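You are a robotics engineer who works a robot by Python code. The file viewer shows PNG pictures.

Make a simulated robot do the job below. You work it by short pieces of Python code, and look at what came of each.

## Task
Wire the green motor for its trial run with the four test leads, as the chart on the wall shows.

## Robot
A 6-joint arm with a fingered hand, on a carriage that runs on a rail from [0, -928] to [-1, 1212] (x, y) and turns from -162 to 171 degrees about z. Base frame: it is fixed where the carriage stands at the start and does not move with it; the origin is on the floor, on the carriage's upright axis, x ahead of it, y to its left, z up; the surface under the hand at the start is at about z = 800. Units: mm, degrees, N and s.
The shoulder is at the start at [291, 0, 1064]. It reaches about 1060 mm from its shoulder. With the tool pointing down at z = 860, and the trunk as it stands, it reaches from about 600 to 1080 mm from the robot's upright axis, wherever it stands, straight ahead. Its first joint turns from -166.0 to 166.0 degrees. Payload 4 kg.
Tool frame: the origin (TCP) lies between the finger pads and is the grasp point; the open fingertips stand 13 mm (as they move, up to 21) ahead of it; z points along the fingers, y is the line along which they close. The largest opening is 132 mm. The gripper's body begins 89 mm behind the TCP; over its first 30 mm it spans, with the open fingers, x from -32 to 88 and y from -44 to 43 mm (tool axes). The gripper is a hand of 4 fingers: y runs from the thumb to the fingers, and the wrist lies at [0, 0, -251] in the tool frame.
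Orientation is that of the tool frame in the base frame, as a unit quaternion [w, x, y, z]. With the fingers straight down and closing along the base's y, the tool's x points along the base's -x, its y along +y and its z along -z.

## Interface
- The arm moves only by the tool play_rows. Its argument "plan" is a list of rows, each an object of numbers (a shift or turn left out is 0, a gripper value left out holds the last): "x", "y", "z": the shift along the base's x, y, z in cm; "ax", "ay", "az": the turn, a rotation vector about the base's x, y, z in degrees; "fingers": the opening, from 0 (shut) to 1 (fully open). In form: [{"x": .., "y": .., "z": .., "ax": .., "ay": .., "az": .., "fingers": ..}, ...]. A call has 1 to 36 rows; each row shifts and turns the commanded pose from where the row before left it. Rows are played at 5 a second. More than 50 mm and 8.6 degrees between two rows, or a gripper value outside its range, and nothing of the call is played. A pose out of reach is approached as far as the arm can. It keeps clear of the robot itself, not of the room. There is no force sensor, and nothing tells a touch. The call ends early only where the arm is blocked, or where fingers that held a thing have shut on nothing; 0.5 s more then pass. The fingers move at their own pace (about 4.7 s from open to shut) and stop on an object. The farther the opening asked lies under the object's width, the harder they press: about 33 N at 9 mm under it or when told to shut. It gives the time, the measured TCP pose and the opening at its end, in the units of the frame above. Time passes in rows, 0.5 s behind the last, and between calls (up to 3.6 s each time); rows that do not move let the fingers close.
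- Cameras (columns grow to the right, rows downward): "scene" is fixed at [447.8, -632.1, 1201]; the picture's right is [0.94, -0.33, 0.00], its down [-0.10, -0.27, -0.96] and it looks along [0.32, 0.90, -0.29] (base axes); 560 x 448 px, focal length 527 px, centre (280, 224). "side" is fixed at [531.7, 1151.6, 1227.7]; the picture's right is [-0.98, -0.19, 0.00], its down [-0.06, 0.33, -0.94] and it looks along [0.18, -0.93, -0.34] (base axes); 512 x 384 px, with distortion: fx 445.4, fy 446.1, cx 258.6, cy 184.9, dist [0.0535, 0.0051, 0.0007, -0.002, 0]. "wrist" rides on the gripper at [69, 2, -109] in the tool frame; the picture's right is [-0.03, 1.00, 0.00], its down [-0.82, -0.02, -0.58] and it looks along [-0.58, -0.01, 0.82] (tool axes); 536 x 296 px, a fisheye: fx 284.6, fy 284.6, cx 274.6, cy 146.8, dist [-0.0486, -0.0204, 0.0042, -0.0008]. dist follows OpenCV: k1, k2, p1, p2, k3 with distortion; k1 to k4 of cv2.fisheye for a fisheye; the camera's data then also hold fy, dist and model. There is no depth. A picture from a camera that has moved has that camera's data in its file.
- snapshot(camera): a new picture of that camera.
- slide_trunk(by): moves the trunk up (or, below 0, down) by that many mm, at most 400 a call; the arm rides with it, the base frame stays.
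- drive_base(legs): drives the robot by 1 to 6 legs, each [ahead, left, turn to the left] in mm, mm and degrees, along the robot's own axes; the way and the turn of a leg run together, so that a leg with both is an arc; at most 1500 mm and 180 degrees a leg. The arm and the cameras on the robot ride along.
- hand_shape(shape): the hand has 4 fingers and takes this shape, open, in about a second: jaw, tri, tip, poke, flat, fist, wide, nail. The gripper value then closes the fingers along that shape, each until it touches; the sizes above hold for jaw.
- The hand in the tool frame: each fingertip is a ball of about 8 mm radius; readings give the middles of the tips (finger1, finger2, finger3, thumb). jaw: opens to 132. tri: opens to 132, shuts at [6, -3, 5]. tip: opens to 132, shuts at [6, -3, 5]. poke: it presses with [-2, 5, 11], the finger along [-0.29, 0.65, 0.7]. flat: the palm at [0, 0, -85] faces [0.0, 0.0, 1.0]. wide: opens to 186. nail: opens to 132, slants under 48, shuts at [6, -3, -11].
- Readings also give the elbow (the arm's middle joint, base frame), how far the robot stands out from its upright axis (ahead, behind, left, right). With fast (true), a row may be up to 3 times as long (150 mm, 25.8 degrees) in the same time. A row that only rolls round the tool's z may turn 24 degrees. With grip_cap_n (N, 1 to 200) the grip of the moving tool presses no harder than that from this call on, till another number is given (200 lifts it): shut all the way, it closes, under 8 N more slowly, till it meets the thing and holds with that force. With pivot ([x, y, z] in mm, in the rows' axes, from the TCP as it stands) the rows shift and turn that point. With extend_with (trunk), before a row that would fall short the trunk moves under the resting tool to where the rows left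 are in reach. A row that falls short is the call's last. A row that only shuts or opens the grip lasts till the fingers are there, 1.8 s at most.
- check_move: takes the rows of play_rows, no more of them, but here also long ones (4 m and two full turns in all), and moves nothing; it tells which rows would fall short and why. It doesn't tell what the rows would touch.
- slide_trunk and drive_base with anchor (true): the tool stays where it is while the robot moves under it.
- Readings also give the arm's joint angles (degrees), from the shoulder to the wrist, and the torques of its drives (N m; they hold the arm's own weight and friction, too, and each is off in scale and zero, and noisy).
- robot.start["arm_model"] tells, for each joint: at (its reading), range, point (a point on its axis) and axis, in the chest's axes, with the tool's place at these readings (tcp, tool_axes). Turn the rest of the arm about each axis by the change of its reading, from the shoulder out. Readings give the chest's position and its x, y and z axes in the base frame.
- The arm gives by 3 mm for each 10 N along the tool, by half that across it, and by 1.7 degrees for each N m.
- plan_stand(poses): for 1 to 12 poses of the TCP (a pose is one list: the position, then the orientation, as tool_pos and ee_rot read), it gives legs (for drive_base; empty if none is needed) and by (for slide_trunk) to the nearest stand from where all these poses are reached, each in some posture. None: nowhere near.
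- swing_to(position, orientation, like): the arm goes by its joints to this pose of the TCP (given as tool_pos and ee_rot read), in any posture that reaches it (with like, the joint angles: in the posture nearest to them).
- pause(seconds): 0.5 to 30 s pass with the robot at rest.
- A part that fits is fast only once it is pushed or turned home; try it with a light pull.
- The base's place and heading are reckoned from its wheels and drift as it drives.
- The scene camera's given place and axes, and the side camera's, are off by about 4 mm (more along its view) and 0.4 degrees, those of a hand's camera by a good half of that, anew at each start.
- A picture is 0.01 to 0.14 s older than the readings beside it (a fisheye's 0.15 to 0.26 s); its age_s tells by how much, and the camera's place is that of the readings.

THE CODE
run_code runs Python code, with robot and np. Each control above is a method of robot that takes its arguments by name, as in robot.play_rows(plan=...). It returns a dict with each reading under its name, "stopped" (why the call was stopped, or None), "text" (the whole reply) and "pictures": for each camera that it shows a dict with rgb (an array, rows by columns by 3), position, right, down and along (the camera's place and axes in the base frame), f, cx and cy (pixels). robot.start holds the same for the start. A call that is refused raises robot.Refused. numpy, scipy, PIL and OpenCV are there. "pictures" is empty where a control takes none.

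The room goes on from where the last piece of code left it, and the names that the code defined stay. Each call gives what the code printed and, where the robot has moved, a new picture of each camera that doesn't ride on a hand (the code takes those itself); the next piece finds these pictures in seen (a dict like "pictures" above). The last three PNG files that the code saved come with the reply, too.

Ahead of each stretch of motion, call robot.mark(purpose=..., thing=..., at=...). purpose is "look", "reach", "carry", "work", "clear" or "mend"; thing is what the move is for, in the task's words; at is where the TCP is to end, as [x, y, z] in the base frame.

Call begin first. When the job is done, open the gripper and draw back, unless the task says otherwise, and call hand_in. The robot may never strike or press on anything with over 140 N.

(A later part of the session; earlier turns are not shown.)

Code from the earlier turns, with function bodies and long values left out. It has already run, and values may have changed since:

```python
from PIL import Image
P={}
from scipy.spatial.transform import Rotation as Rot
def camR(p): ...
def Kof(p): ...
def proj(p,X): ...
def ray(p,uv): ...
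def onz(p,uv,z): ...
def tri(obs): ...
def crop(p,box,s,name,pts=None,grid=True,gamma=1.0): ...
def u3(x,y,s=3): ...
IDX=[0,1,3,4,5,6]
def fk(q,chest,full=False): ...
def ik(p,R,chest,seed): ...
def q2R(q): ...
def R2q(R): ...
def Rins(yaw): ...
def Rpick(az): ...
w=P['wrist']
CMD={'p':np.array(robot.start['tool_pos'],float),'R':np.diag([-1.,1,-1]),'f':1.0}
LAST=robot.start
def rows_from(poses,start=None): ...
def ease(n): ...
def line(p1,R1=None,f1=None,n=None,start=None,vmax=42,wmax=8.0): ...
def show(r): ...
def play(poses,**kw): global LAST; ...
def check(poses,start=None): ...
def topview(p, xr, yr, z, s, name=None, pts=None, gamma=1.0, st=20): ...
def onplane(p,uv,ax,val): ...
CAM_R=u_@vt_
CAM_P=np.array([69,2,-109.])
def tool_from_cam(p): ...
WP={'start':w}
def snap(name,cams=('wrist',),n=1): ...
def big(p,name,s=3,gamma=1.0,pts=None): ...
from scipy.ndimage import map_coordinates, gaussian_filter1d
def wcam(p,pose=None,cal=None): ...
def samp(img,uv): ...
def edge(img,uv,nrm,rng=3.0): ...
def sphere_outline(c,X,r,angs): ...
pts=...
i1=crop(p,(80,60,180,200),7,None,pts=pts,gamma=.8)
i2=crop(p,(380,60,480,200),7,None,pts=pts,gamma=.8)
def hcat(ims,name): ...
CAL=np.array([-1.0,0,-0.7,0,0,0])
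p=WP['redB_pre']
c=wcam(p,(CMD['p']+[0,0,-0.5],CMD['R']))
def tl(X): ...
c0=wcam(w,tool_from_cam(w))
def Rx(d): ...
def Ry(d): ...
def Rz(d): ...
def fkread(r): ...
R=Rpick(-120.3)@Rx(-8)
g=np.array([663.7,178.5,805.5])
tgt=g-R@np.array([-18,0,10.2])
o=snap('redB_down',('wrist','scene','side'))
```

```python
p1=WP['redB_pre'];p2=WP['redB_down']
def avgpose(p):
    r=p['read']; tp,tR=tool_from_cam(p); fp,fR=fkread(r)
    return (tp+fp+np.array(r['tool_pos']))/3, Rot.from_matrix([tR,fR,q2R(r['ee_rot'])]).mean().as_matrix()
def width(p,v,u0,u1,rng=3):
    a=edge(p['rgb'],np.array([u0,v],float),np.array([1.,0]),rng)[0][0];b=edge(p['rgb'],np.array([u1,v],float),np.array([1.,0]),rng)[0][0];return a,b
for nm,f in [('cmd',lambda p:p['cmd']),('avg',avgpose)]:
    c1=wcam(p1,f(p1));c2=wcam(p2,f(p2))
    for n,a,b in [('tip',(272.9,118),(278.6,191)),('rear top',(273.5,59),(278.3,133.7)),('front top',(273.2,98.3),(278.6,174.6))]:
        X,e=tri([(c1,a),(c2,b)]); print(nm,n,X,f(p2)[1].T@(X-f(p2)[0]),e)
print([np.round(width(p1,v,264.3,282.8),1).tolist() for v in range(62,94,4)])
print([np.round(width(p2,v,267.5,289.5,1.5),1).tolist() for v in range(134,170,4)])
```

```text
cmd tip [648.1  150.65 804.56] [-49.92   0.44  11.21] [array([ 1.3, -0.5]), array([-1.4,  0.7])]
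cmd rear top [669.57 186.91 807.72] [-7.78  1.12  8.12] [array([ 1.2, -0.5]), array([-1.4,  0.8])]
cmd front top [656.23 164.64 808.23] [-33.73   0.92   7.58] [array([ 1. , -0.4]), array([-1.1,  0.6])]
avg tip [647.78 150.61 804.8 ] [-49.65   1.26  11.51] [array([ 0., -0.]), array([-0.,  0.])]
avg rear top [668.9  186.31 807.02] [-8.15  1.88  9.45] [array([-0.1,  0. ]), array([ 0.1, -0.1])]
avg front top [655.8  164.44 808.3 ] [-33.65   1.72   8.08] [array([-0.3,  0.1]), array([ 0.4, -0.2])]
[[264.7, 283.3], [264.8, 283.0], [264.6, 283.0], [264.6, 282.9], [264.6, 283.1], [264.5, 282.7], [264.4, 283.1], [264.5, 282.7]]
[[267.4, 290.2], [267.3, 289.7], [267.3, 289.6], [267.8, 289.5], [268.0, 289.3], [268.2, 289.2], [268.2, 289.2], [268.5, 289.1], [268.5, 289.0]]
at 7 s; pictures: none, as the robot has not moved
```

```python
R=CMD['R']; tgt=CMD['p']+R[:,1]*np.array([1,1,0])*1.2+[0,0,-1.6]
r=play(line(tgt,R,None,n=2)+[(tgt,R,0.0),(tgt,R,0.0)],grip_cap_n=12); print(fkread(LAST)[0]-CMD['p']); print(r['text'])
o=snap('redB_grip',('wrist','scene','side'))
crop(o['wrist'],(180,30,380,240),6,'a.png',gamma=.8)
hcat([crop(o['scene'],(200,255,290,335),10,None,gamma=.7),crop(o['side'],(240,170,320,240),10,None,gamma=.8)],'b.png')
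```

```text
t 9.6 stop None pos [672.6, 196.8, 814.9] err [0.02 2.64 0.9 ] rot err [ 0.21 -0.03  0.17] open 0.0
  q [-31.3, 30.8, 0.0, 130.5, -25.0, 16.2, 85.2] tau [-0.12, -17.48, 0.2, -4.11, -0.15, -0.26, 0.09] chest [290.6, -1.7, 1064.1]
  tips [[18.2, 6.6, 7.0], [-17.8, 9.7, 4.9], [-18.0, -10.4, 5.0], [18.1, -5.7, 5.5]]
[-1.59  0.7   1.42]
clock: 9.6
tool_pos: [672.6, 196.8, 814.9]
ee_rot: [0.059, 0.865, 0.498, 0.036]
opening: 0.0
shape: jaw
fingertips: [[18.2, 6.6, 7.0], [-17.8, 9.7, 4.9], [-18.0, -10.4, 5.0], [18.1, -5.7, 5.5]]
joint angles: [-31.3, 30.8, 0.0, 130.5, -25.0, 16.2, 85.2]
joint torques: [-0.12, -17.48, 0.2, -4.11, -0.15, -0.26, 0.09]
elbow: [505.3, 128.8, 1410.4]
joints allow a turn about the tool's z of: [80.0, -260.0]
trunk travel left (down, up): [-379.0, 249.0]
robot x, y, heading: [1.1, 2.6, -0.1]
stands out: [723.0, 300.0, 1442.0, 1159.0]
chest position: [290.6, -1.7, 1064.1]
chest axes: [[1.0, 0.0001, 0.0002], [-0.0001, 1.0, 0.0], [-0.0002, 0.0, 1.0]]
cam-derived tcp [671.7  195.03 816.26] err [-0.89  0.87  2.26] [0.11 0.02 0.14]
at 10 s; pictures: scene, side, a.png, b.png
```

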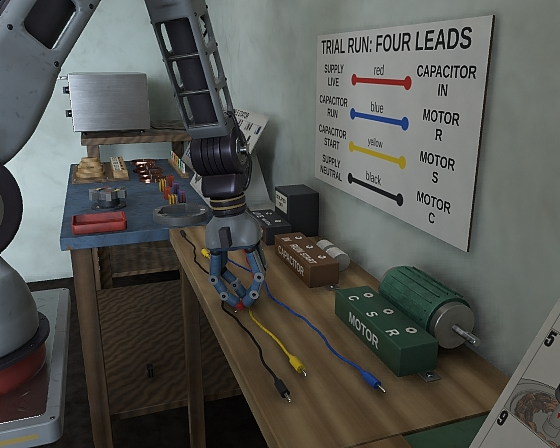

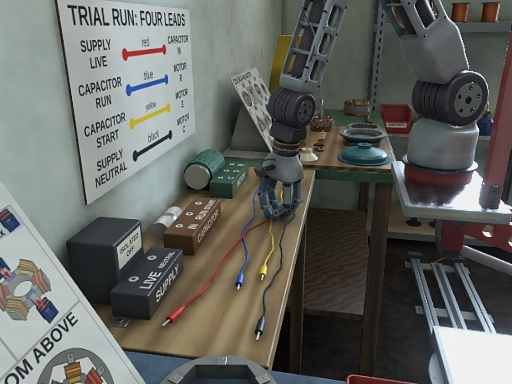

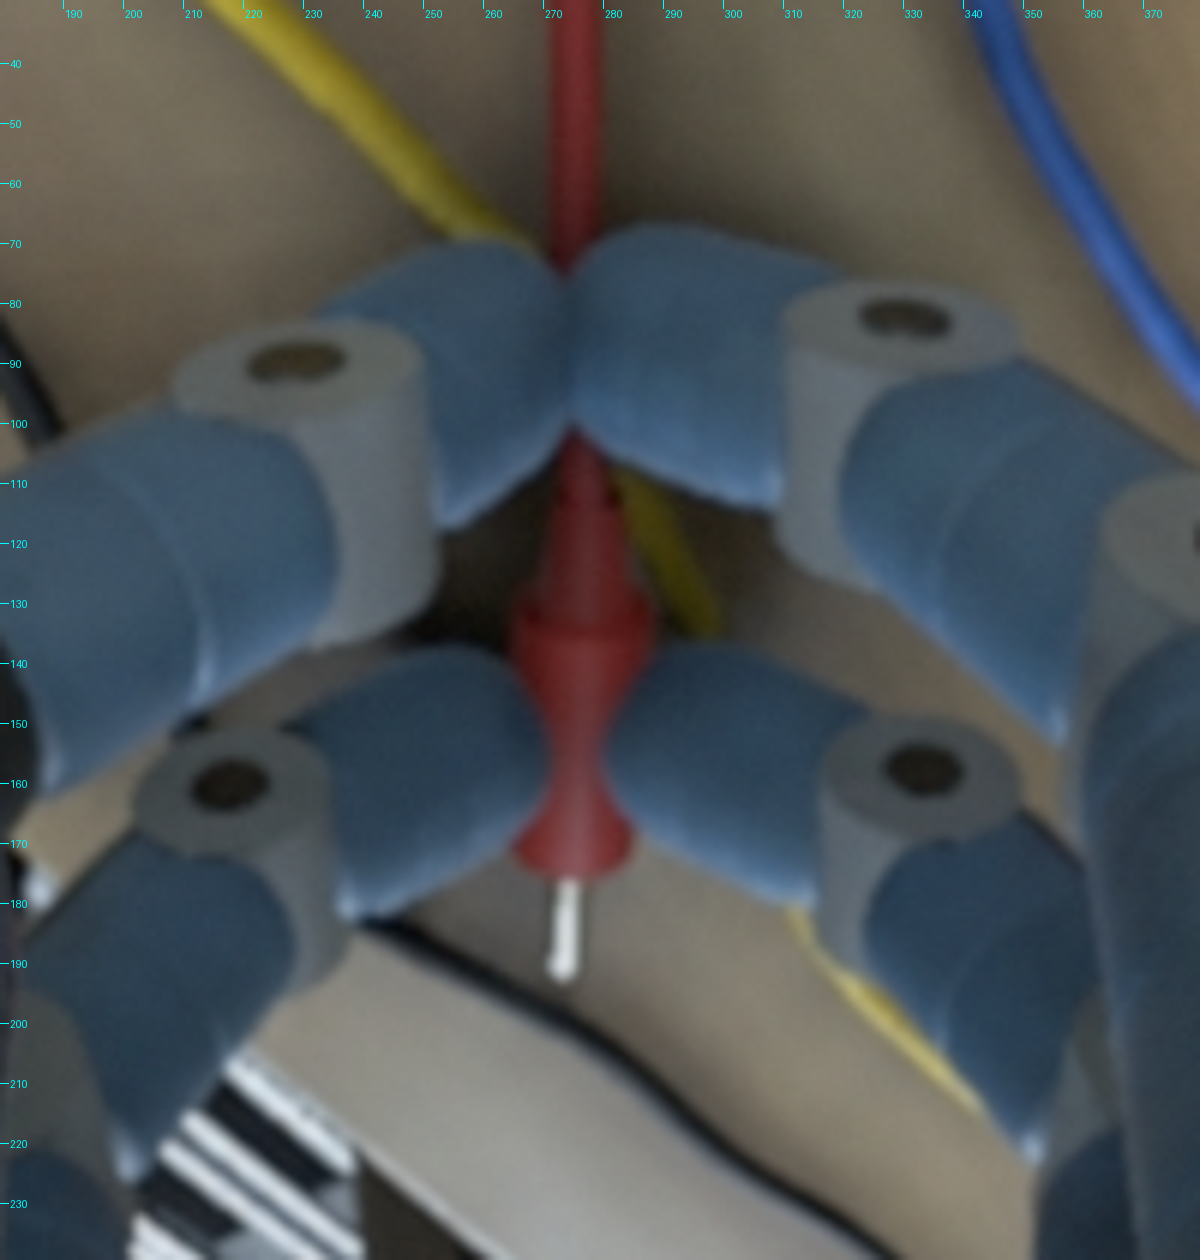

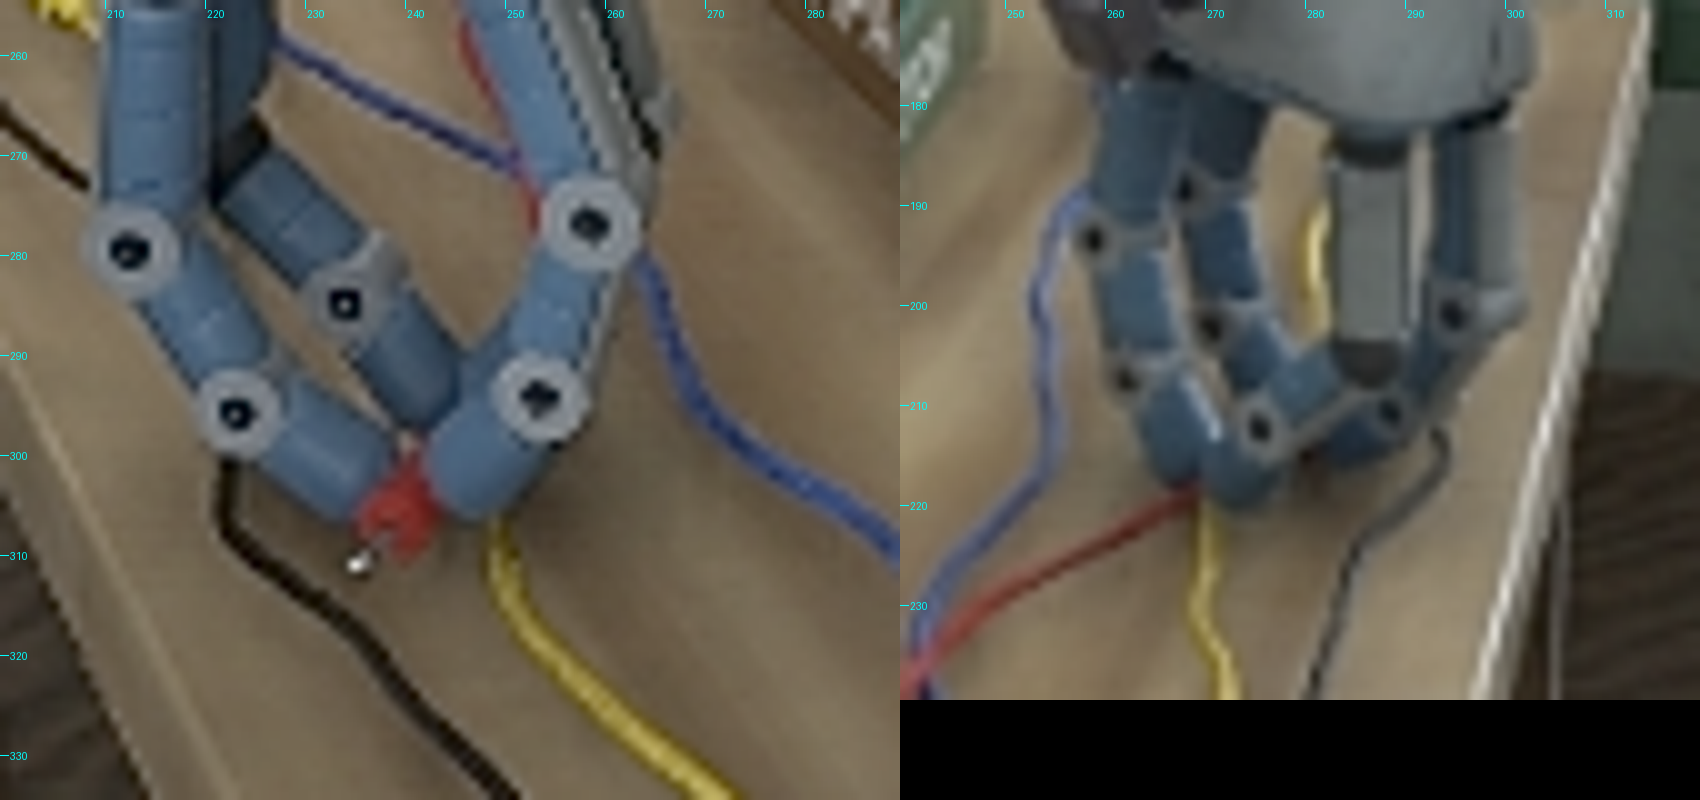

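```python
robot.mark(purpose='carry',thing='red lead, plug for CAPACITOR IN',at=[834,370,880])
tgt=CMD['p']+[0,0,18]
r=play(line(tgt,None,None,n=4)); print(fkread(LAST)[0]-CMD['p'])
o=snap('redB_lift',('wrist','scene','side'))
crop(o['wrist'],(180,30,380,240),6,'a.png',gamma=.8)
hcat([crop(o['scene'],(200,255,290,335),10,None,gamma=.7),crop(o['side'],(240,170,320,240),10,None,gamma=.8)],'b.png')
```

```text
t 10.9 stop None pos [672.4, 195.3, 831.4] err [-0.18  1.14 -0.6 ] rot err [0.06 0.01 0.16] open 0.0
  q [-31.1, 28.6, 0.0, 130.3, -22.1, 18.4, 82.1] tau [0.42, -19.9, -0.28, -4.91, -0.07, 0.01, 0.21] chest [290.8, -1.7, 1064.0]
  tips [[18.2, 6.6, 7.0], [-18.2, 8.0, 3.9], [-16.9, -7.1, 4.5], [18.1, -5.7, 5.5]]
[ 0.22 -0.32 -0.31]
cam-derived tcp [672.11 192.77 832.72] err [-0.47 -1.39  0.72] [-0.02  0.04  0.18]
at 11 s; pictures: scene, side, a.png, b.png
```

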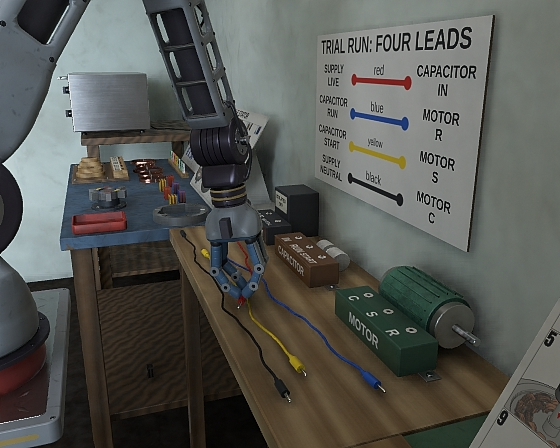

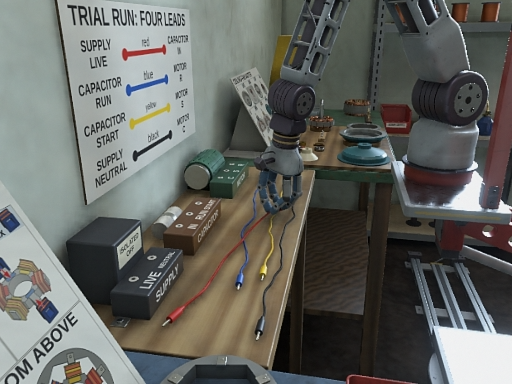

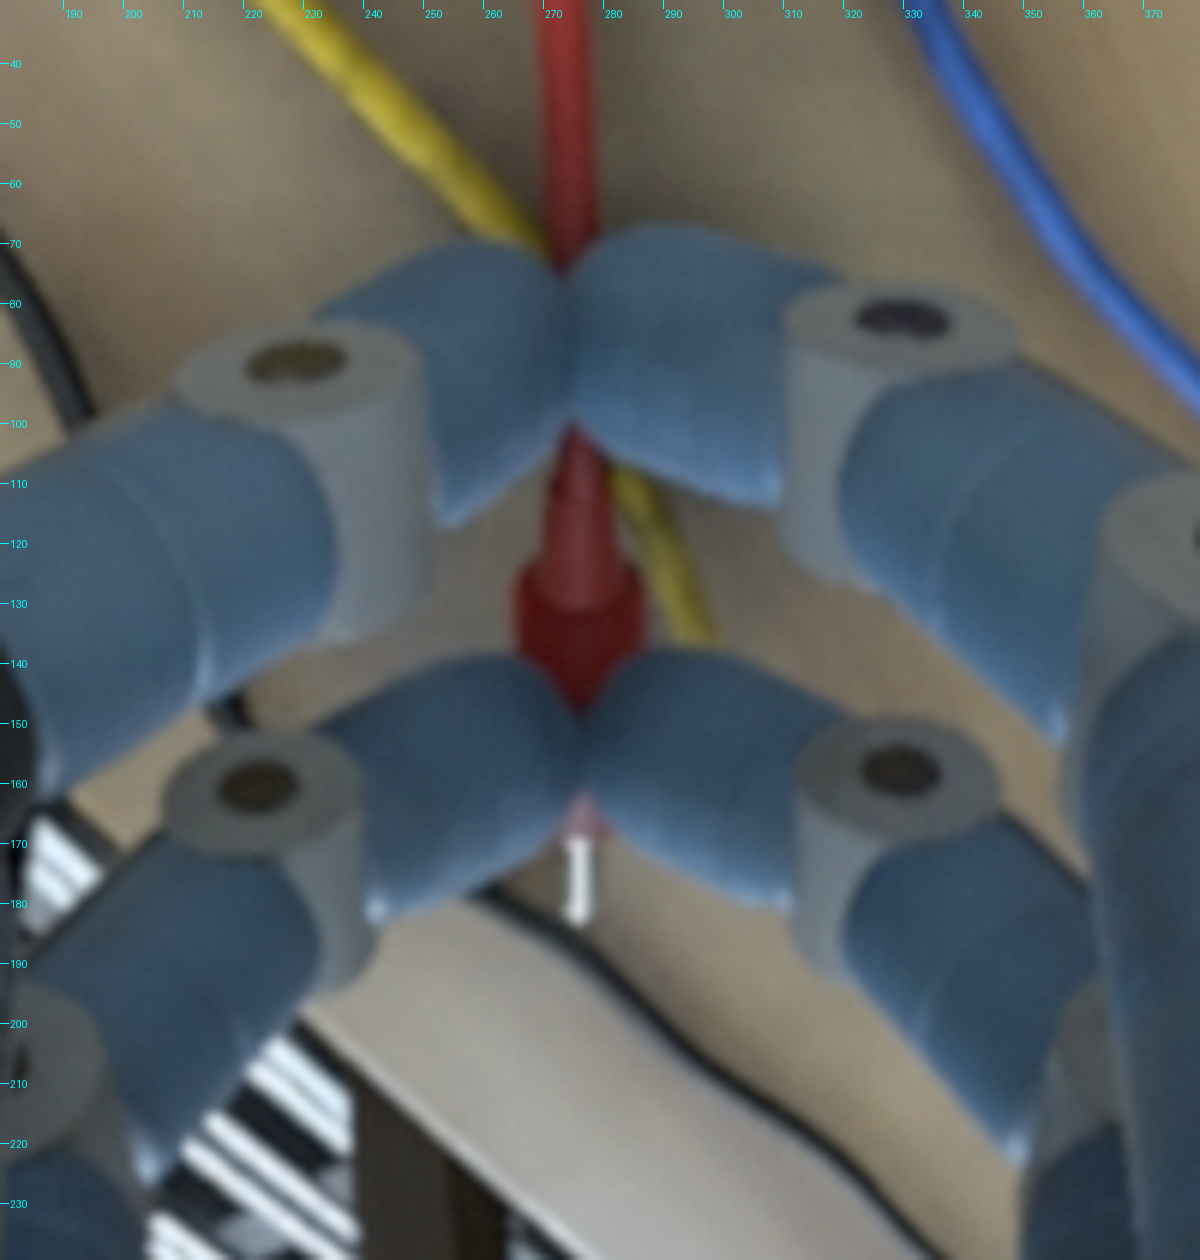

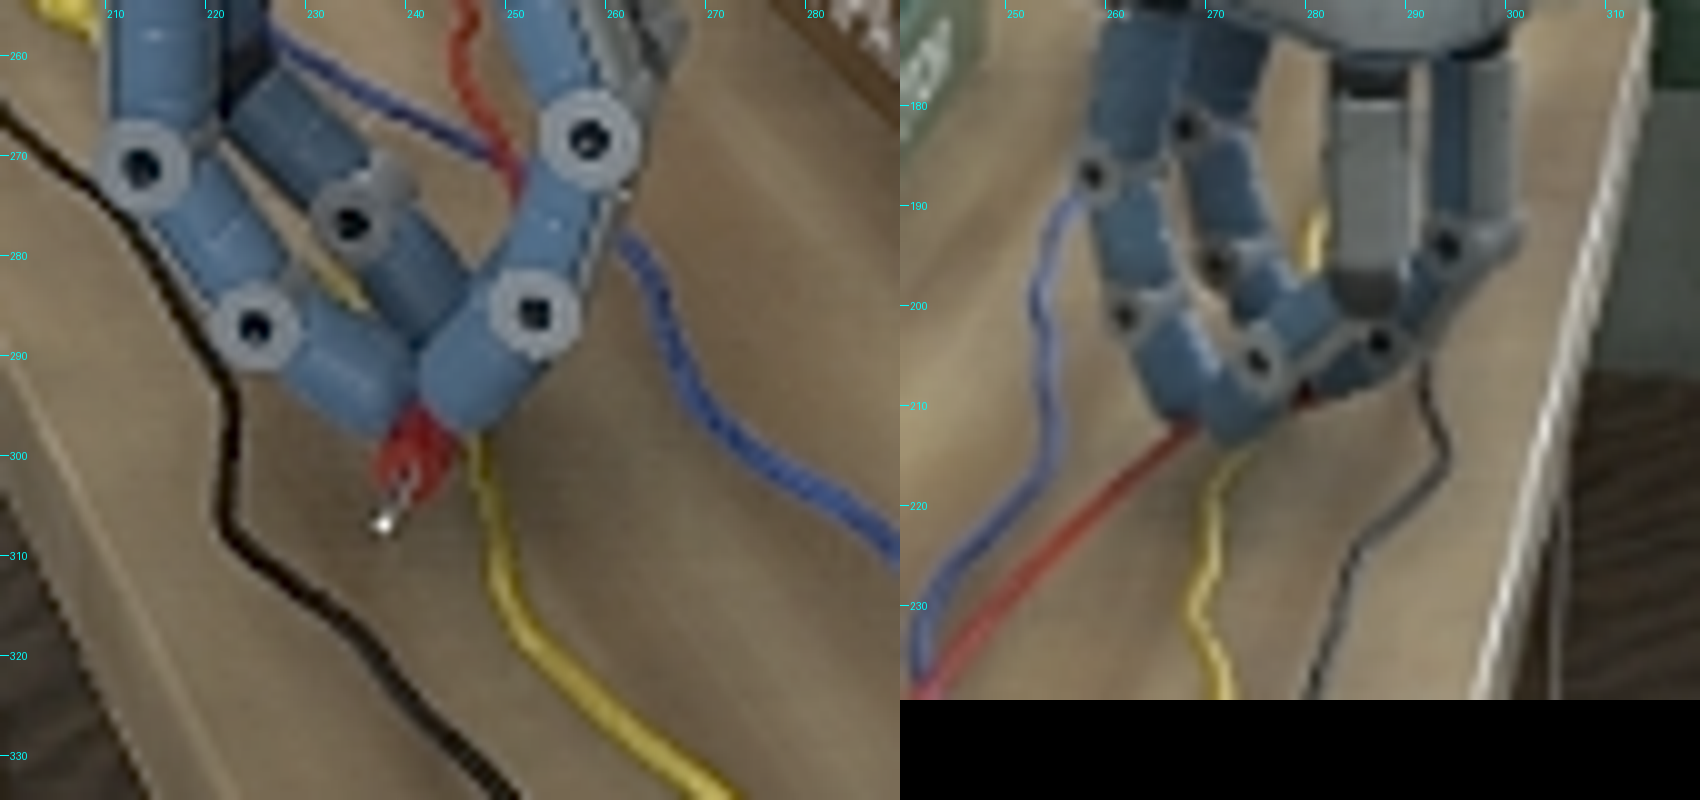

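```python
def arc(p1,R1,lift,f1=None,n=None,start=None):
    ps=line(p1,R1,f1,n,start); s=ease(len(ps))
    return [(p+np.array([0,0,lift*4*t*(1-t)]),R,f) for (p,R,f),t in zip(ps,s)]
R=Rpick(-90); tgt=np.array([768,160,822.])
robot.mark(purpose='mend',thing='red lead, plug laid on a clear patch for a new grip',at=tgt.tolist())
r=play(arc(tgt,R,16,n=10)+[(tgt,R,16/132),(tgt+[0,0,6],R,None),(tgt+[0,0,14],R,None),(tgt+[0,0,20],R,None)])
o=snap('redB_laid',('wrist','scene','side'))
big(o['wrist'],'a.png')
```

```text
t 14.7 stop None pos [769.9, 161.8, 842.5] err [1.9 1.8 0.5] rot err [ 0.08 -0.08  0.16] open 16.3
  q [-18.7, 34.1, 0.0, 114.1, 0.1, 31.6, 18.5] tau [-0.39, -23.91, -0.34, -5.17, -0.01, 0.1, 0.15] chest [290.8, -1.7, 1064.0]
  tips [[18.3, 16.1, 4.8], [-18.1, 15.3, 5.0], [-17.8, -16.1, 5.0], [17.9, -16.7, 4.7]]
cam-derived tcp [767.29 160.62 842.24] err [-0.71  0.62  0.24] [-0.04 -0.12  0.13]
at 15 s; pictures: scene, side, a.png
```

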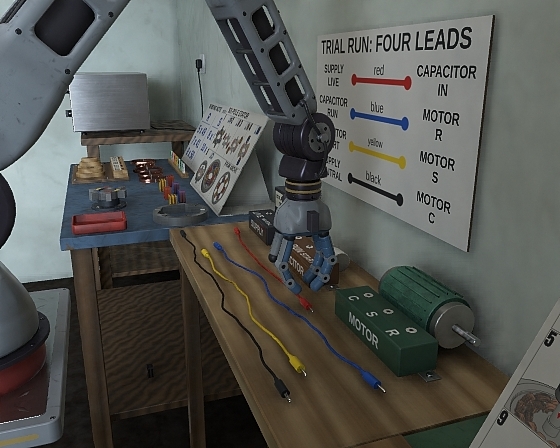

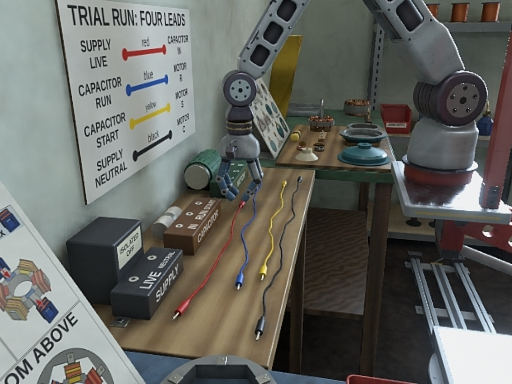

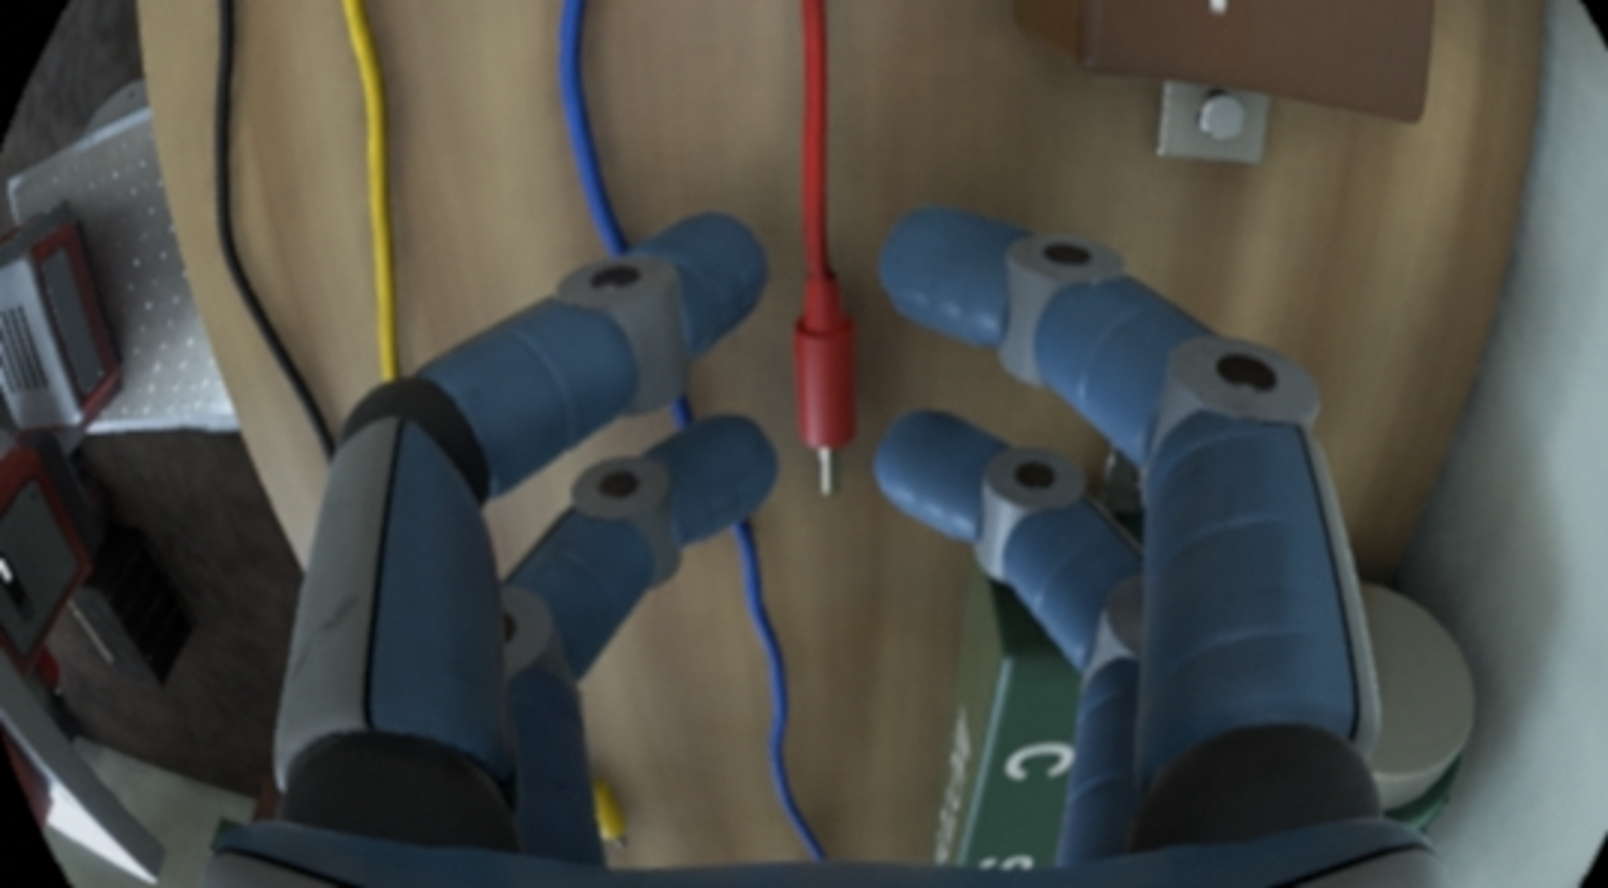

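```python
robot.mark(purpose='reach',thing='red lead, plug for CAPACITOR IN',at=[768,160,805])
r=robot.hand_shape(shape='nail'); LAST=r; print(r['text'])
r=play([(CMD['p'],CMD['R'],22/132)]*2,grip_cap_n=200)
o=snap('redB_nail',('wrist','scene','side'))
big(o['wrist'],'a.png')
hcat([crop(o['scene'],(260,225,360,325),9,None,gamma=.7),crop(o['side'],(200,145,280,225),10,None,gamma=.8)],'b.png')
```

```text
clock: 15.6
tool_pos: [769.8, 161.8, 842.3]
ee_rot: [0.0, 0.706, 0.708, 0.001]
opening: 122.0
shape: nail
fingertips: [[17.6, 73.5, 5.4], [-18.6, 73.2, 4.5], [-17.6, -72.9, 6.8], [18.8, -73.2, 4.1]]
joint angles: [-18.7, 34.2, 0.0, 114.1, 0.1, 31.6, 18.5]
joint torques: [-0.14, -23.63, 0.26, -6.05, -0.06, 0.12, 0.14]
elbow: [548.5, 87.7, 1391.0]
trunk travel left (down, up): [-379.0, 249.0]
robot x, y, heading: [1.1, 2.6, -0.1]
stands out: [850.0, 300.0, 1442.0, 1159.0]
chest position: [290.8, -1.7, 1064.0]
chest axes: [[1.0, 0.0, 0.0], [0.0, 1.0, 0.0], [0.0, 0.0, 1.0]]
t 18.5 stop None pos [769.8, 161.8, 842.3] err [1.8 1.8 0.3] rot err [ 0.08 -0.08  0.16] open 22.4
  q [-18.7, 34.2, 0.0, 114.1, 0.1, 31.6, 18.5] tau [-0.37, -23.92, 0.2, -5.93, 0.0, 0.08, 0.1] chest [290.8, -1.7, 1064.0]
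  tips [[17.1, 18.9, -11.5], [-18.0, 19.1, -11.3], [-17.8, -19.0, -11.0], [17.5, -19.6, -10.2]]
cam-derived tcp [767.23 160.6  842.16] err [-0.77  0.6   0.16] [-0.05 -0.1   0.13]
at 19 s; pictures: scene, side, a.png, b.png
```

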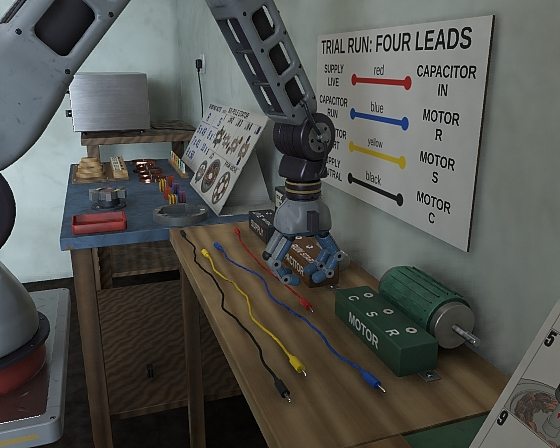

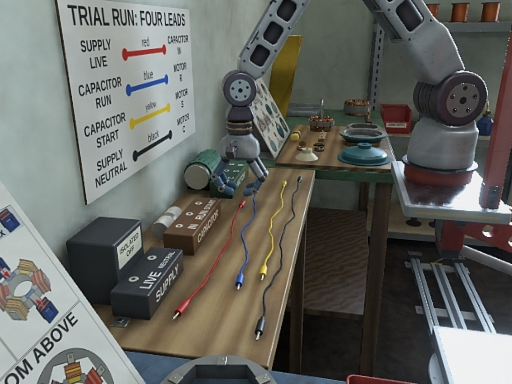

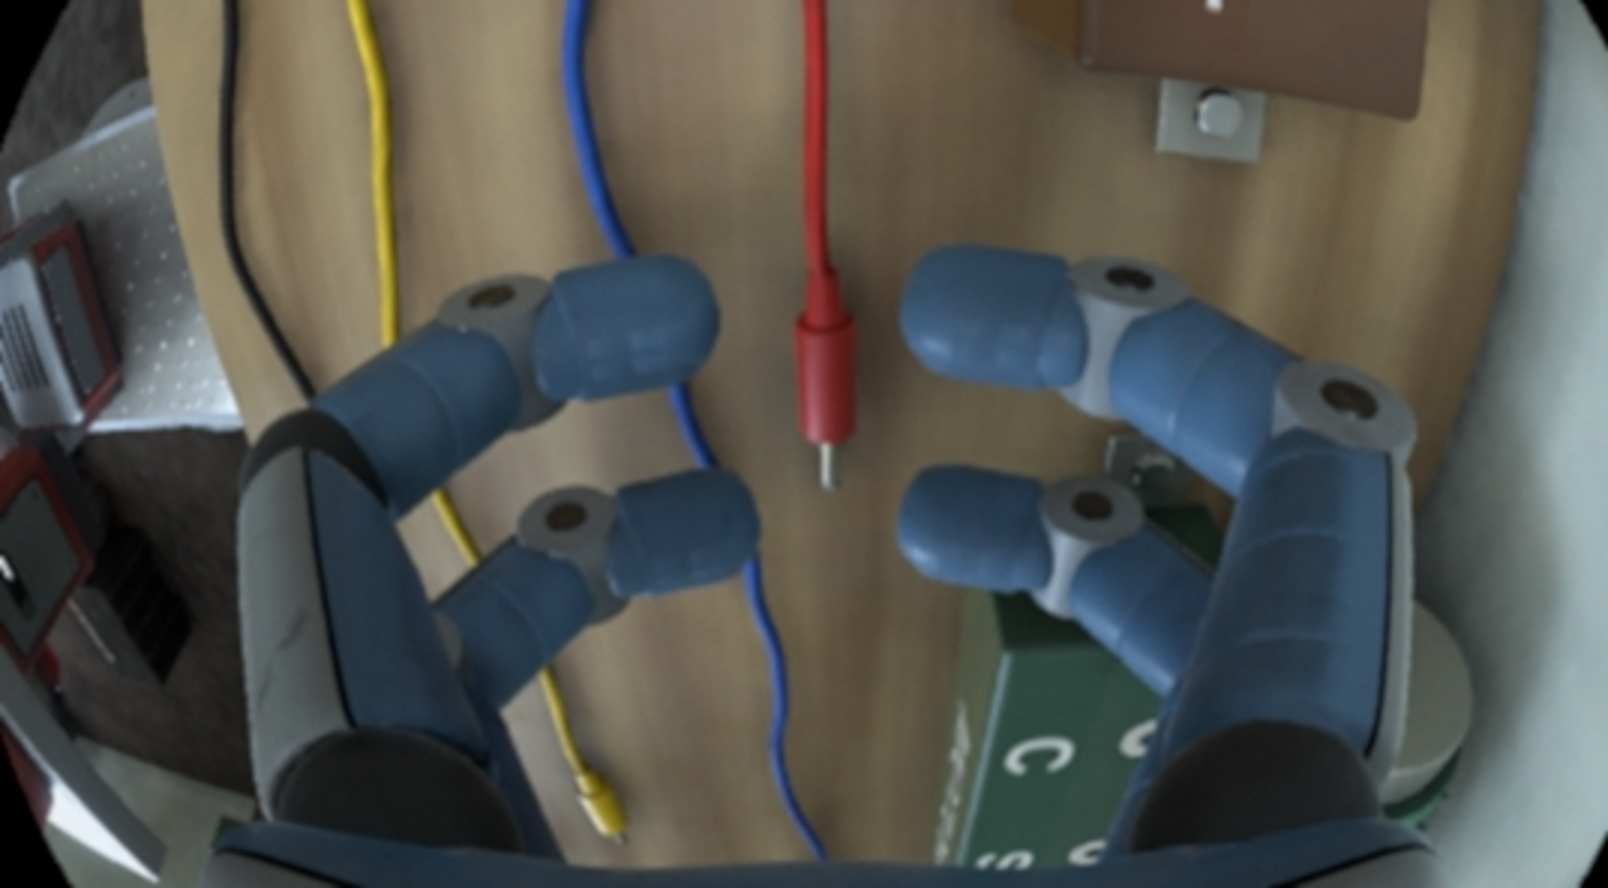

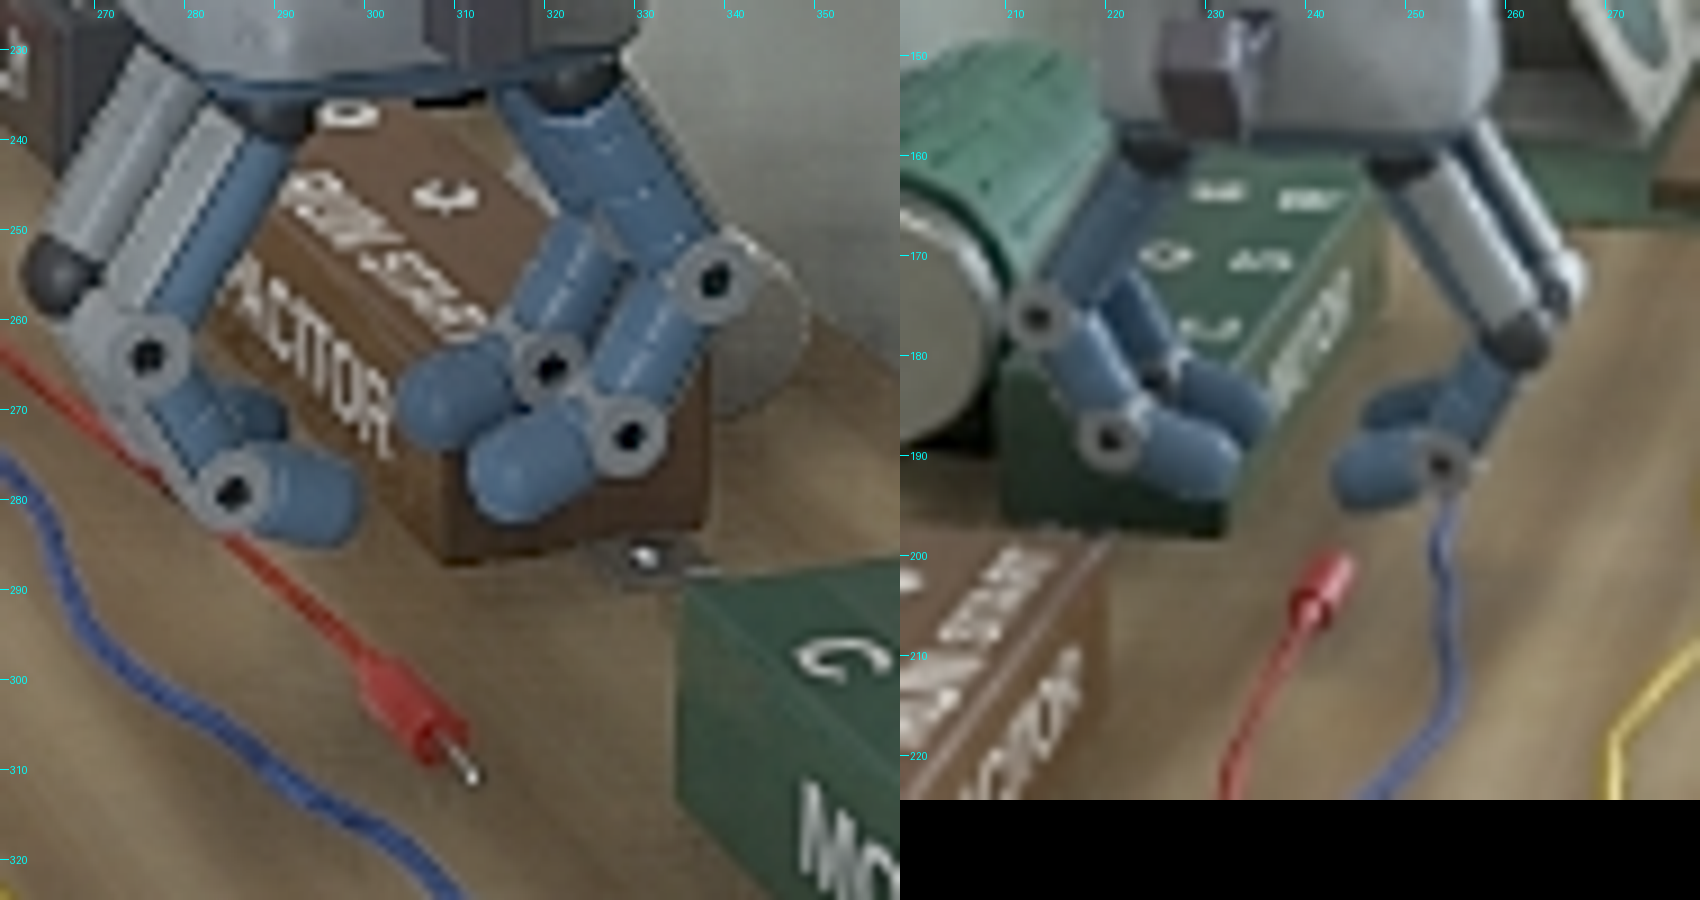

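```python
p=WP['redB_nail']; c=wcam(p,(CMD['p'],Rz(0.15)@CMD['R']))
pts={n:onz(c,u3(*u),805.5) for n,u in [('relief',(821,268)),('rear',(826,318)),('front',(828,437)),('tip',(829,489))]}
print(pts)
a=pts['tip']-pts['rear']; az=np.degrees(np.arctan2(a[1],a[0])); a/=np.linalg.norm(a); print(az)
g=(pts['front']+pts['rear'])/2-a*2.5
R=Rpick(az); tgt=g-R@np.array([-18,0,0]); tgt[2]=797.2; print(tgt)
r=play(line(tgt,R,None,n=7)); print(fkread(LAST)[0]-CMD['p'])
o=snap('redB_down2',('wrist','scene','side'))
crop(o['wrist'],(180,50,380,240),6,'a.png',gamma=.8)
hcat([crop(o['scene'],(260,245,360,335),9,None,gamma=.7),crop(o['side'],(200,160,280,240),10,None,gamma=.8)],'b.png')
```

```text
{'relief': array([767.59, 164.27, 805.5 ]), 'rear': array([768.28, 153.73, 805.5 ]), 'front': array([768.07, 125.91, 805.5 ]), 'tip': array([768.  , 112.05, 805.5 ])}
-90.38413618271748
[768.31 160.32 797.2 ]
t 20.2 stop None pos [768.8, 161.9, 797.8] err [0.49 1.58 0.6 ] rot err [ 0.08  0.08 -0.1 ] open 22.4
  q [-18.7, 39.3, 0.0, 114.1, 0.1, 26.6, 19.0] tau [-0.16, -25.06, -0.38, -4.13, 0.15, 0.04, 0.06] chest [290.8, -1.7, 1064.0]
  tips [[17.1, 18.9, -11.5], [-18.0, 19.1, -11.3], [-17.8, -19.0, -11.0], [17.5, -19.6, -10.2]]
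[-0.5  -0.35 -0.14]
cam-derived tcp [768.18 160.27 798.46] err [-0.14 -0.05  1.26] [ 0.03 -0.04  0.04]
at 20 s; pictures: scene, side, a.png, b.png
```

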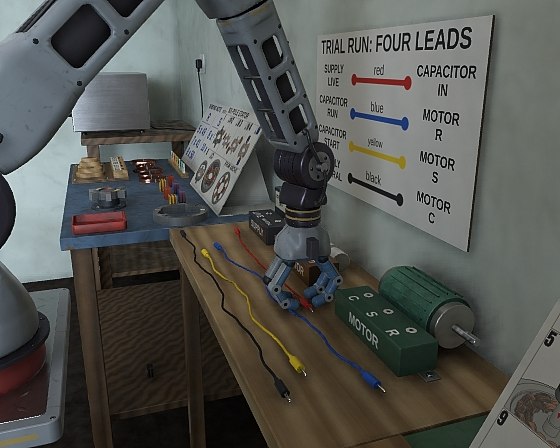

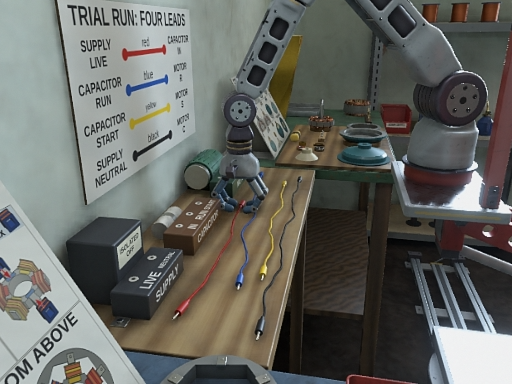

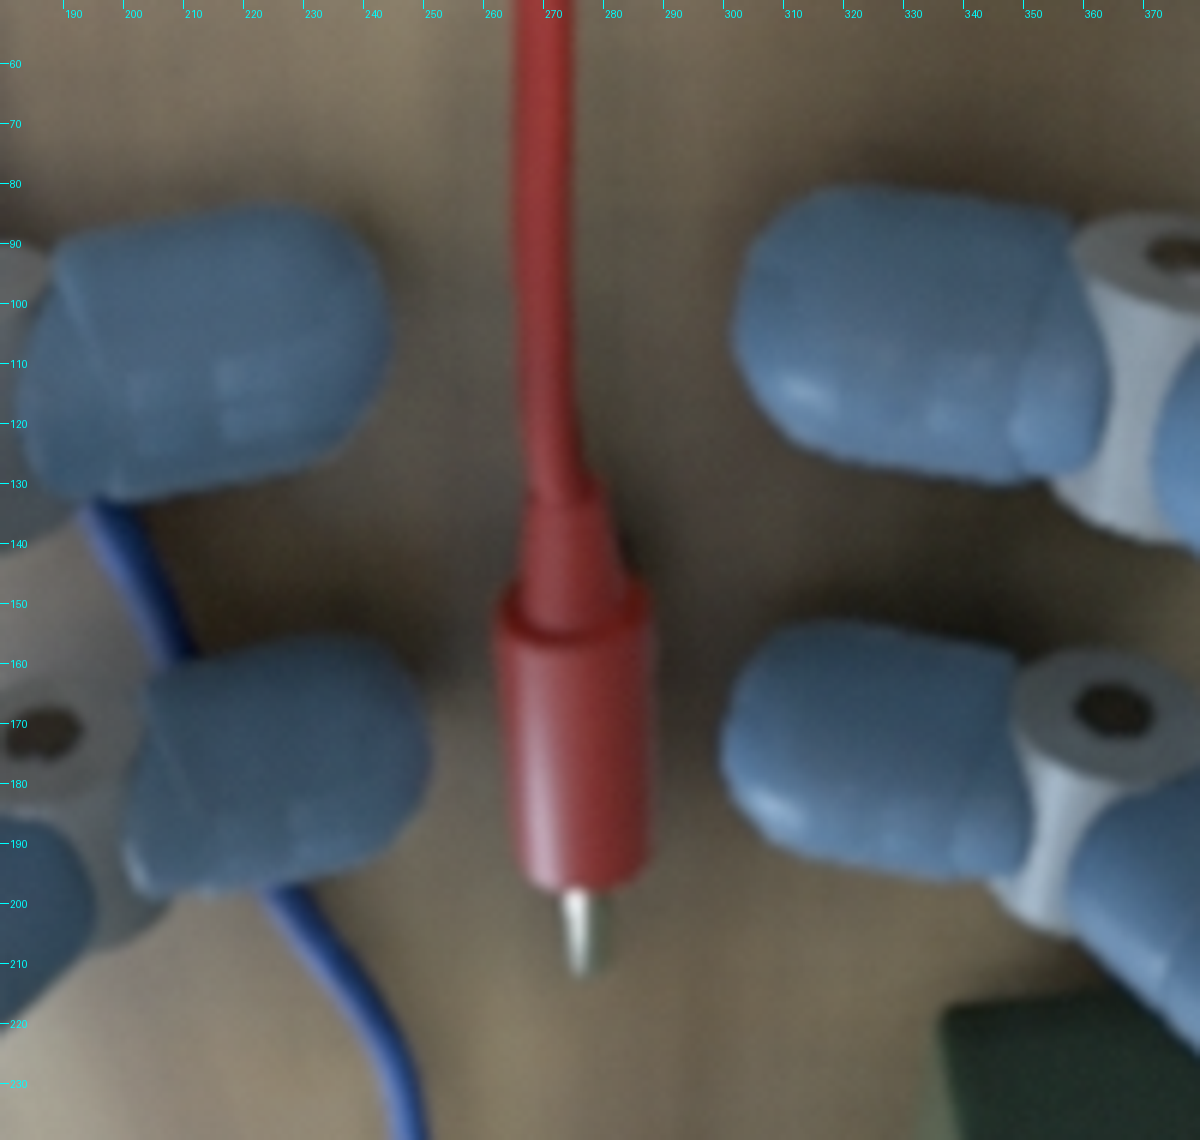

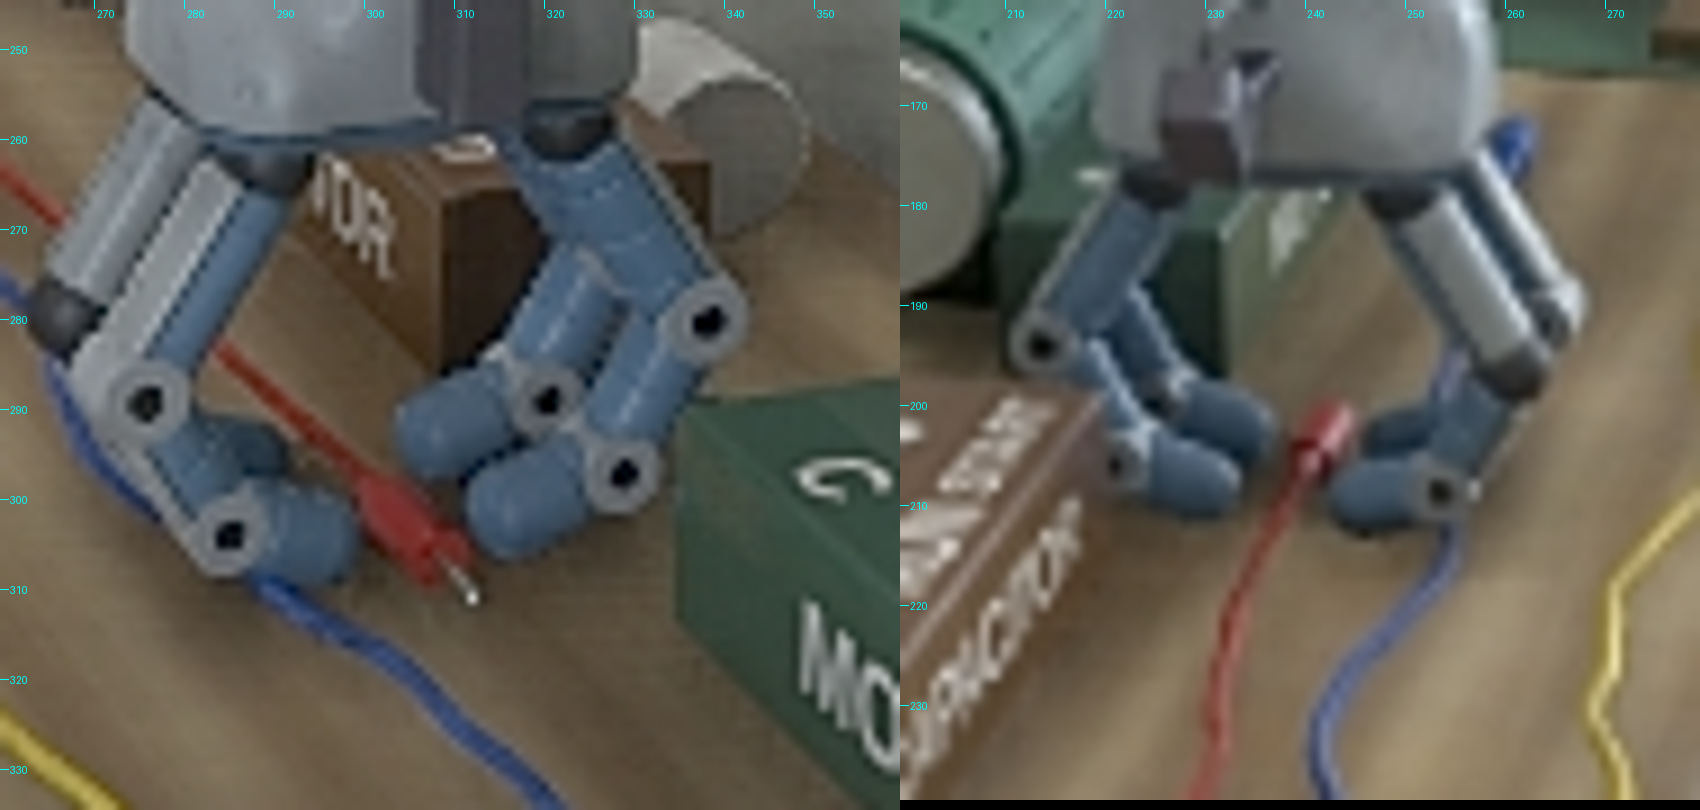

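```python
R=CMD['R']; tgt=CMD['p']+[0,0,-0.8]
r=play([(tgt,R,None),(tgt,R,0.0),(tgt,R,0.0)],grip_cap_n=5); print(fkread(LAST)[0]-CMD['p'])
o=snap('redB_grip2',('wrist','scene','side'))
crop(o['wrist'],(180,50,380,240),6,'a.png',gamma=.8)
hcat([crop(o['scene'],(260,245,360,335),9,None,gamma=.7),crop(o['side'],(200,160,280,240),10,None,gamma=.8)],'b.png')
```

```text
t 22.3 stop None pos [769.0, 162.0, 797.9] err [0.69 1.68 1.5 ] rot err [ 0.08 -0.08 -0.1 ] open 2.9
  q [-18.7, 39.3, 0.0, 114.1, 0.2, 26.5, 18.9] tau [-0.44, -21.95, -0.06, -4.05, -0.16, 0.2, 0.05] chest [290.7, -1.7, 1064.0]
  tips [[17.8, 6.2, -9.8], [-18.1, 10.6, -11.3], [-17.7, -10.8, -11.9], [18.6, -9.4, -11.0]]
[-0.25 -0.03  0.66]
cam-derived tcp [768.26 160.34 798.51] err [-0.05  0.02  2.11] [ 0.07 -0.1   0.04]
at 23 s; pictures: scene, side, a.png, b.png
```

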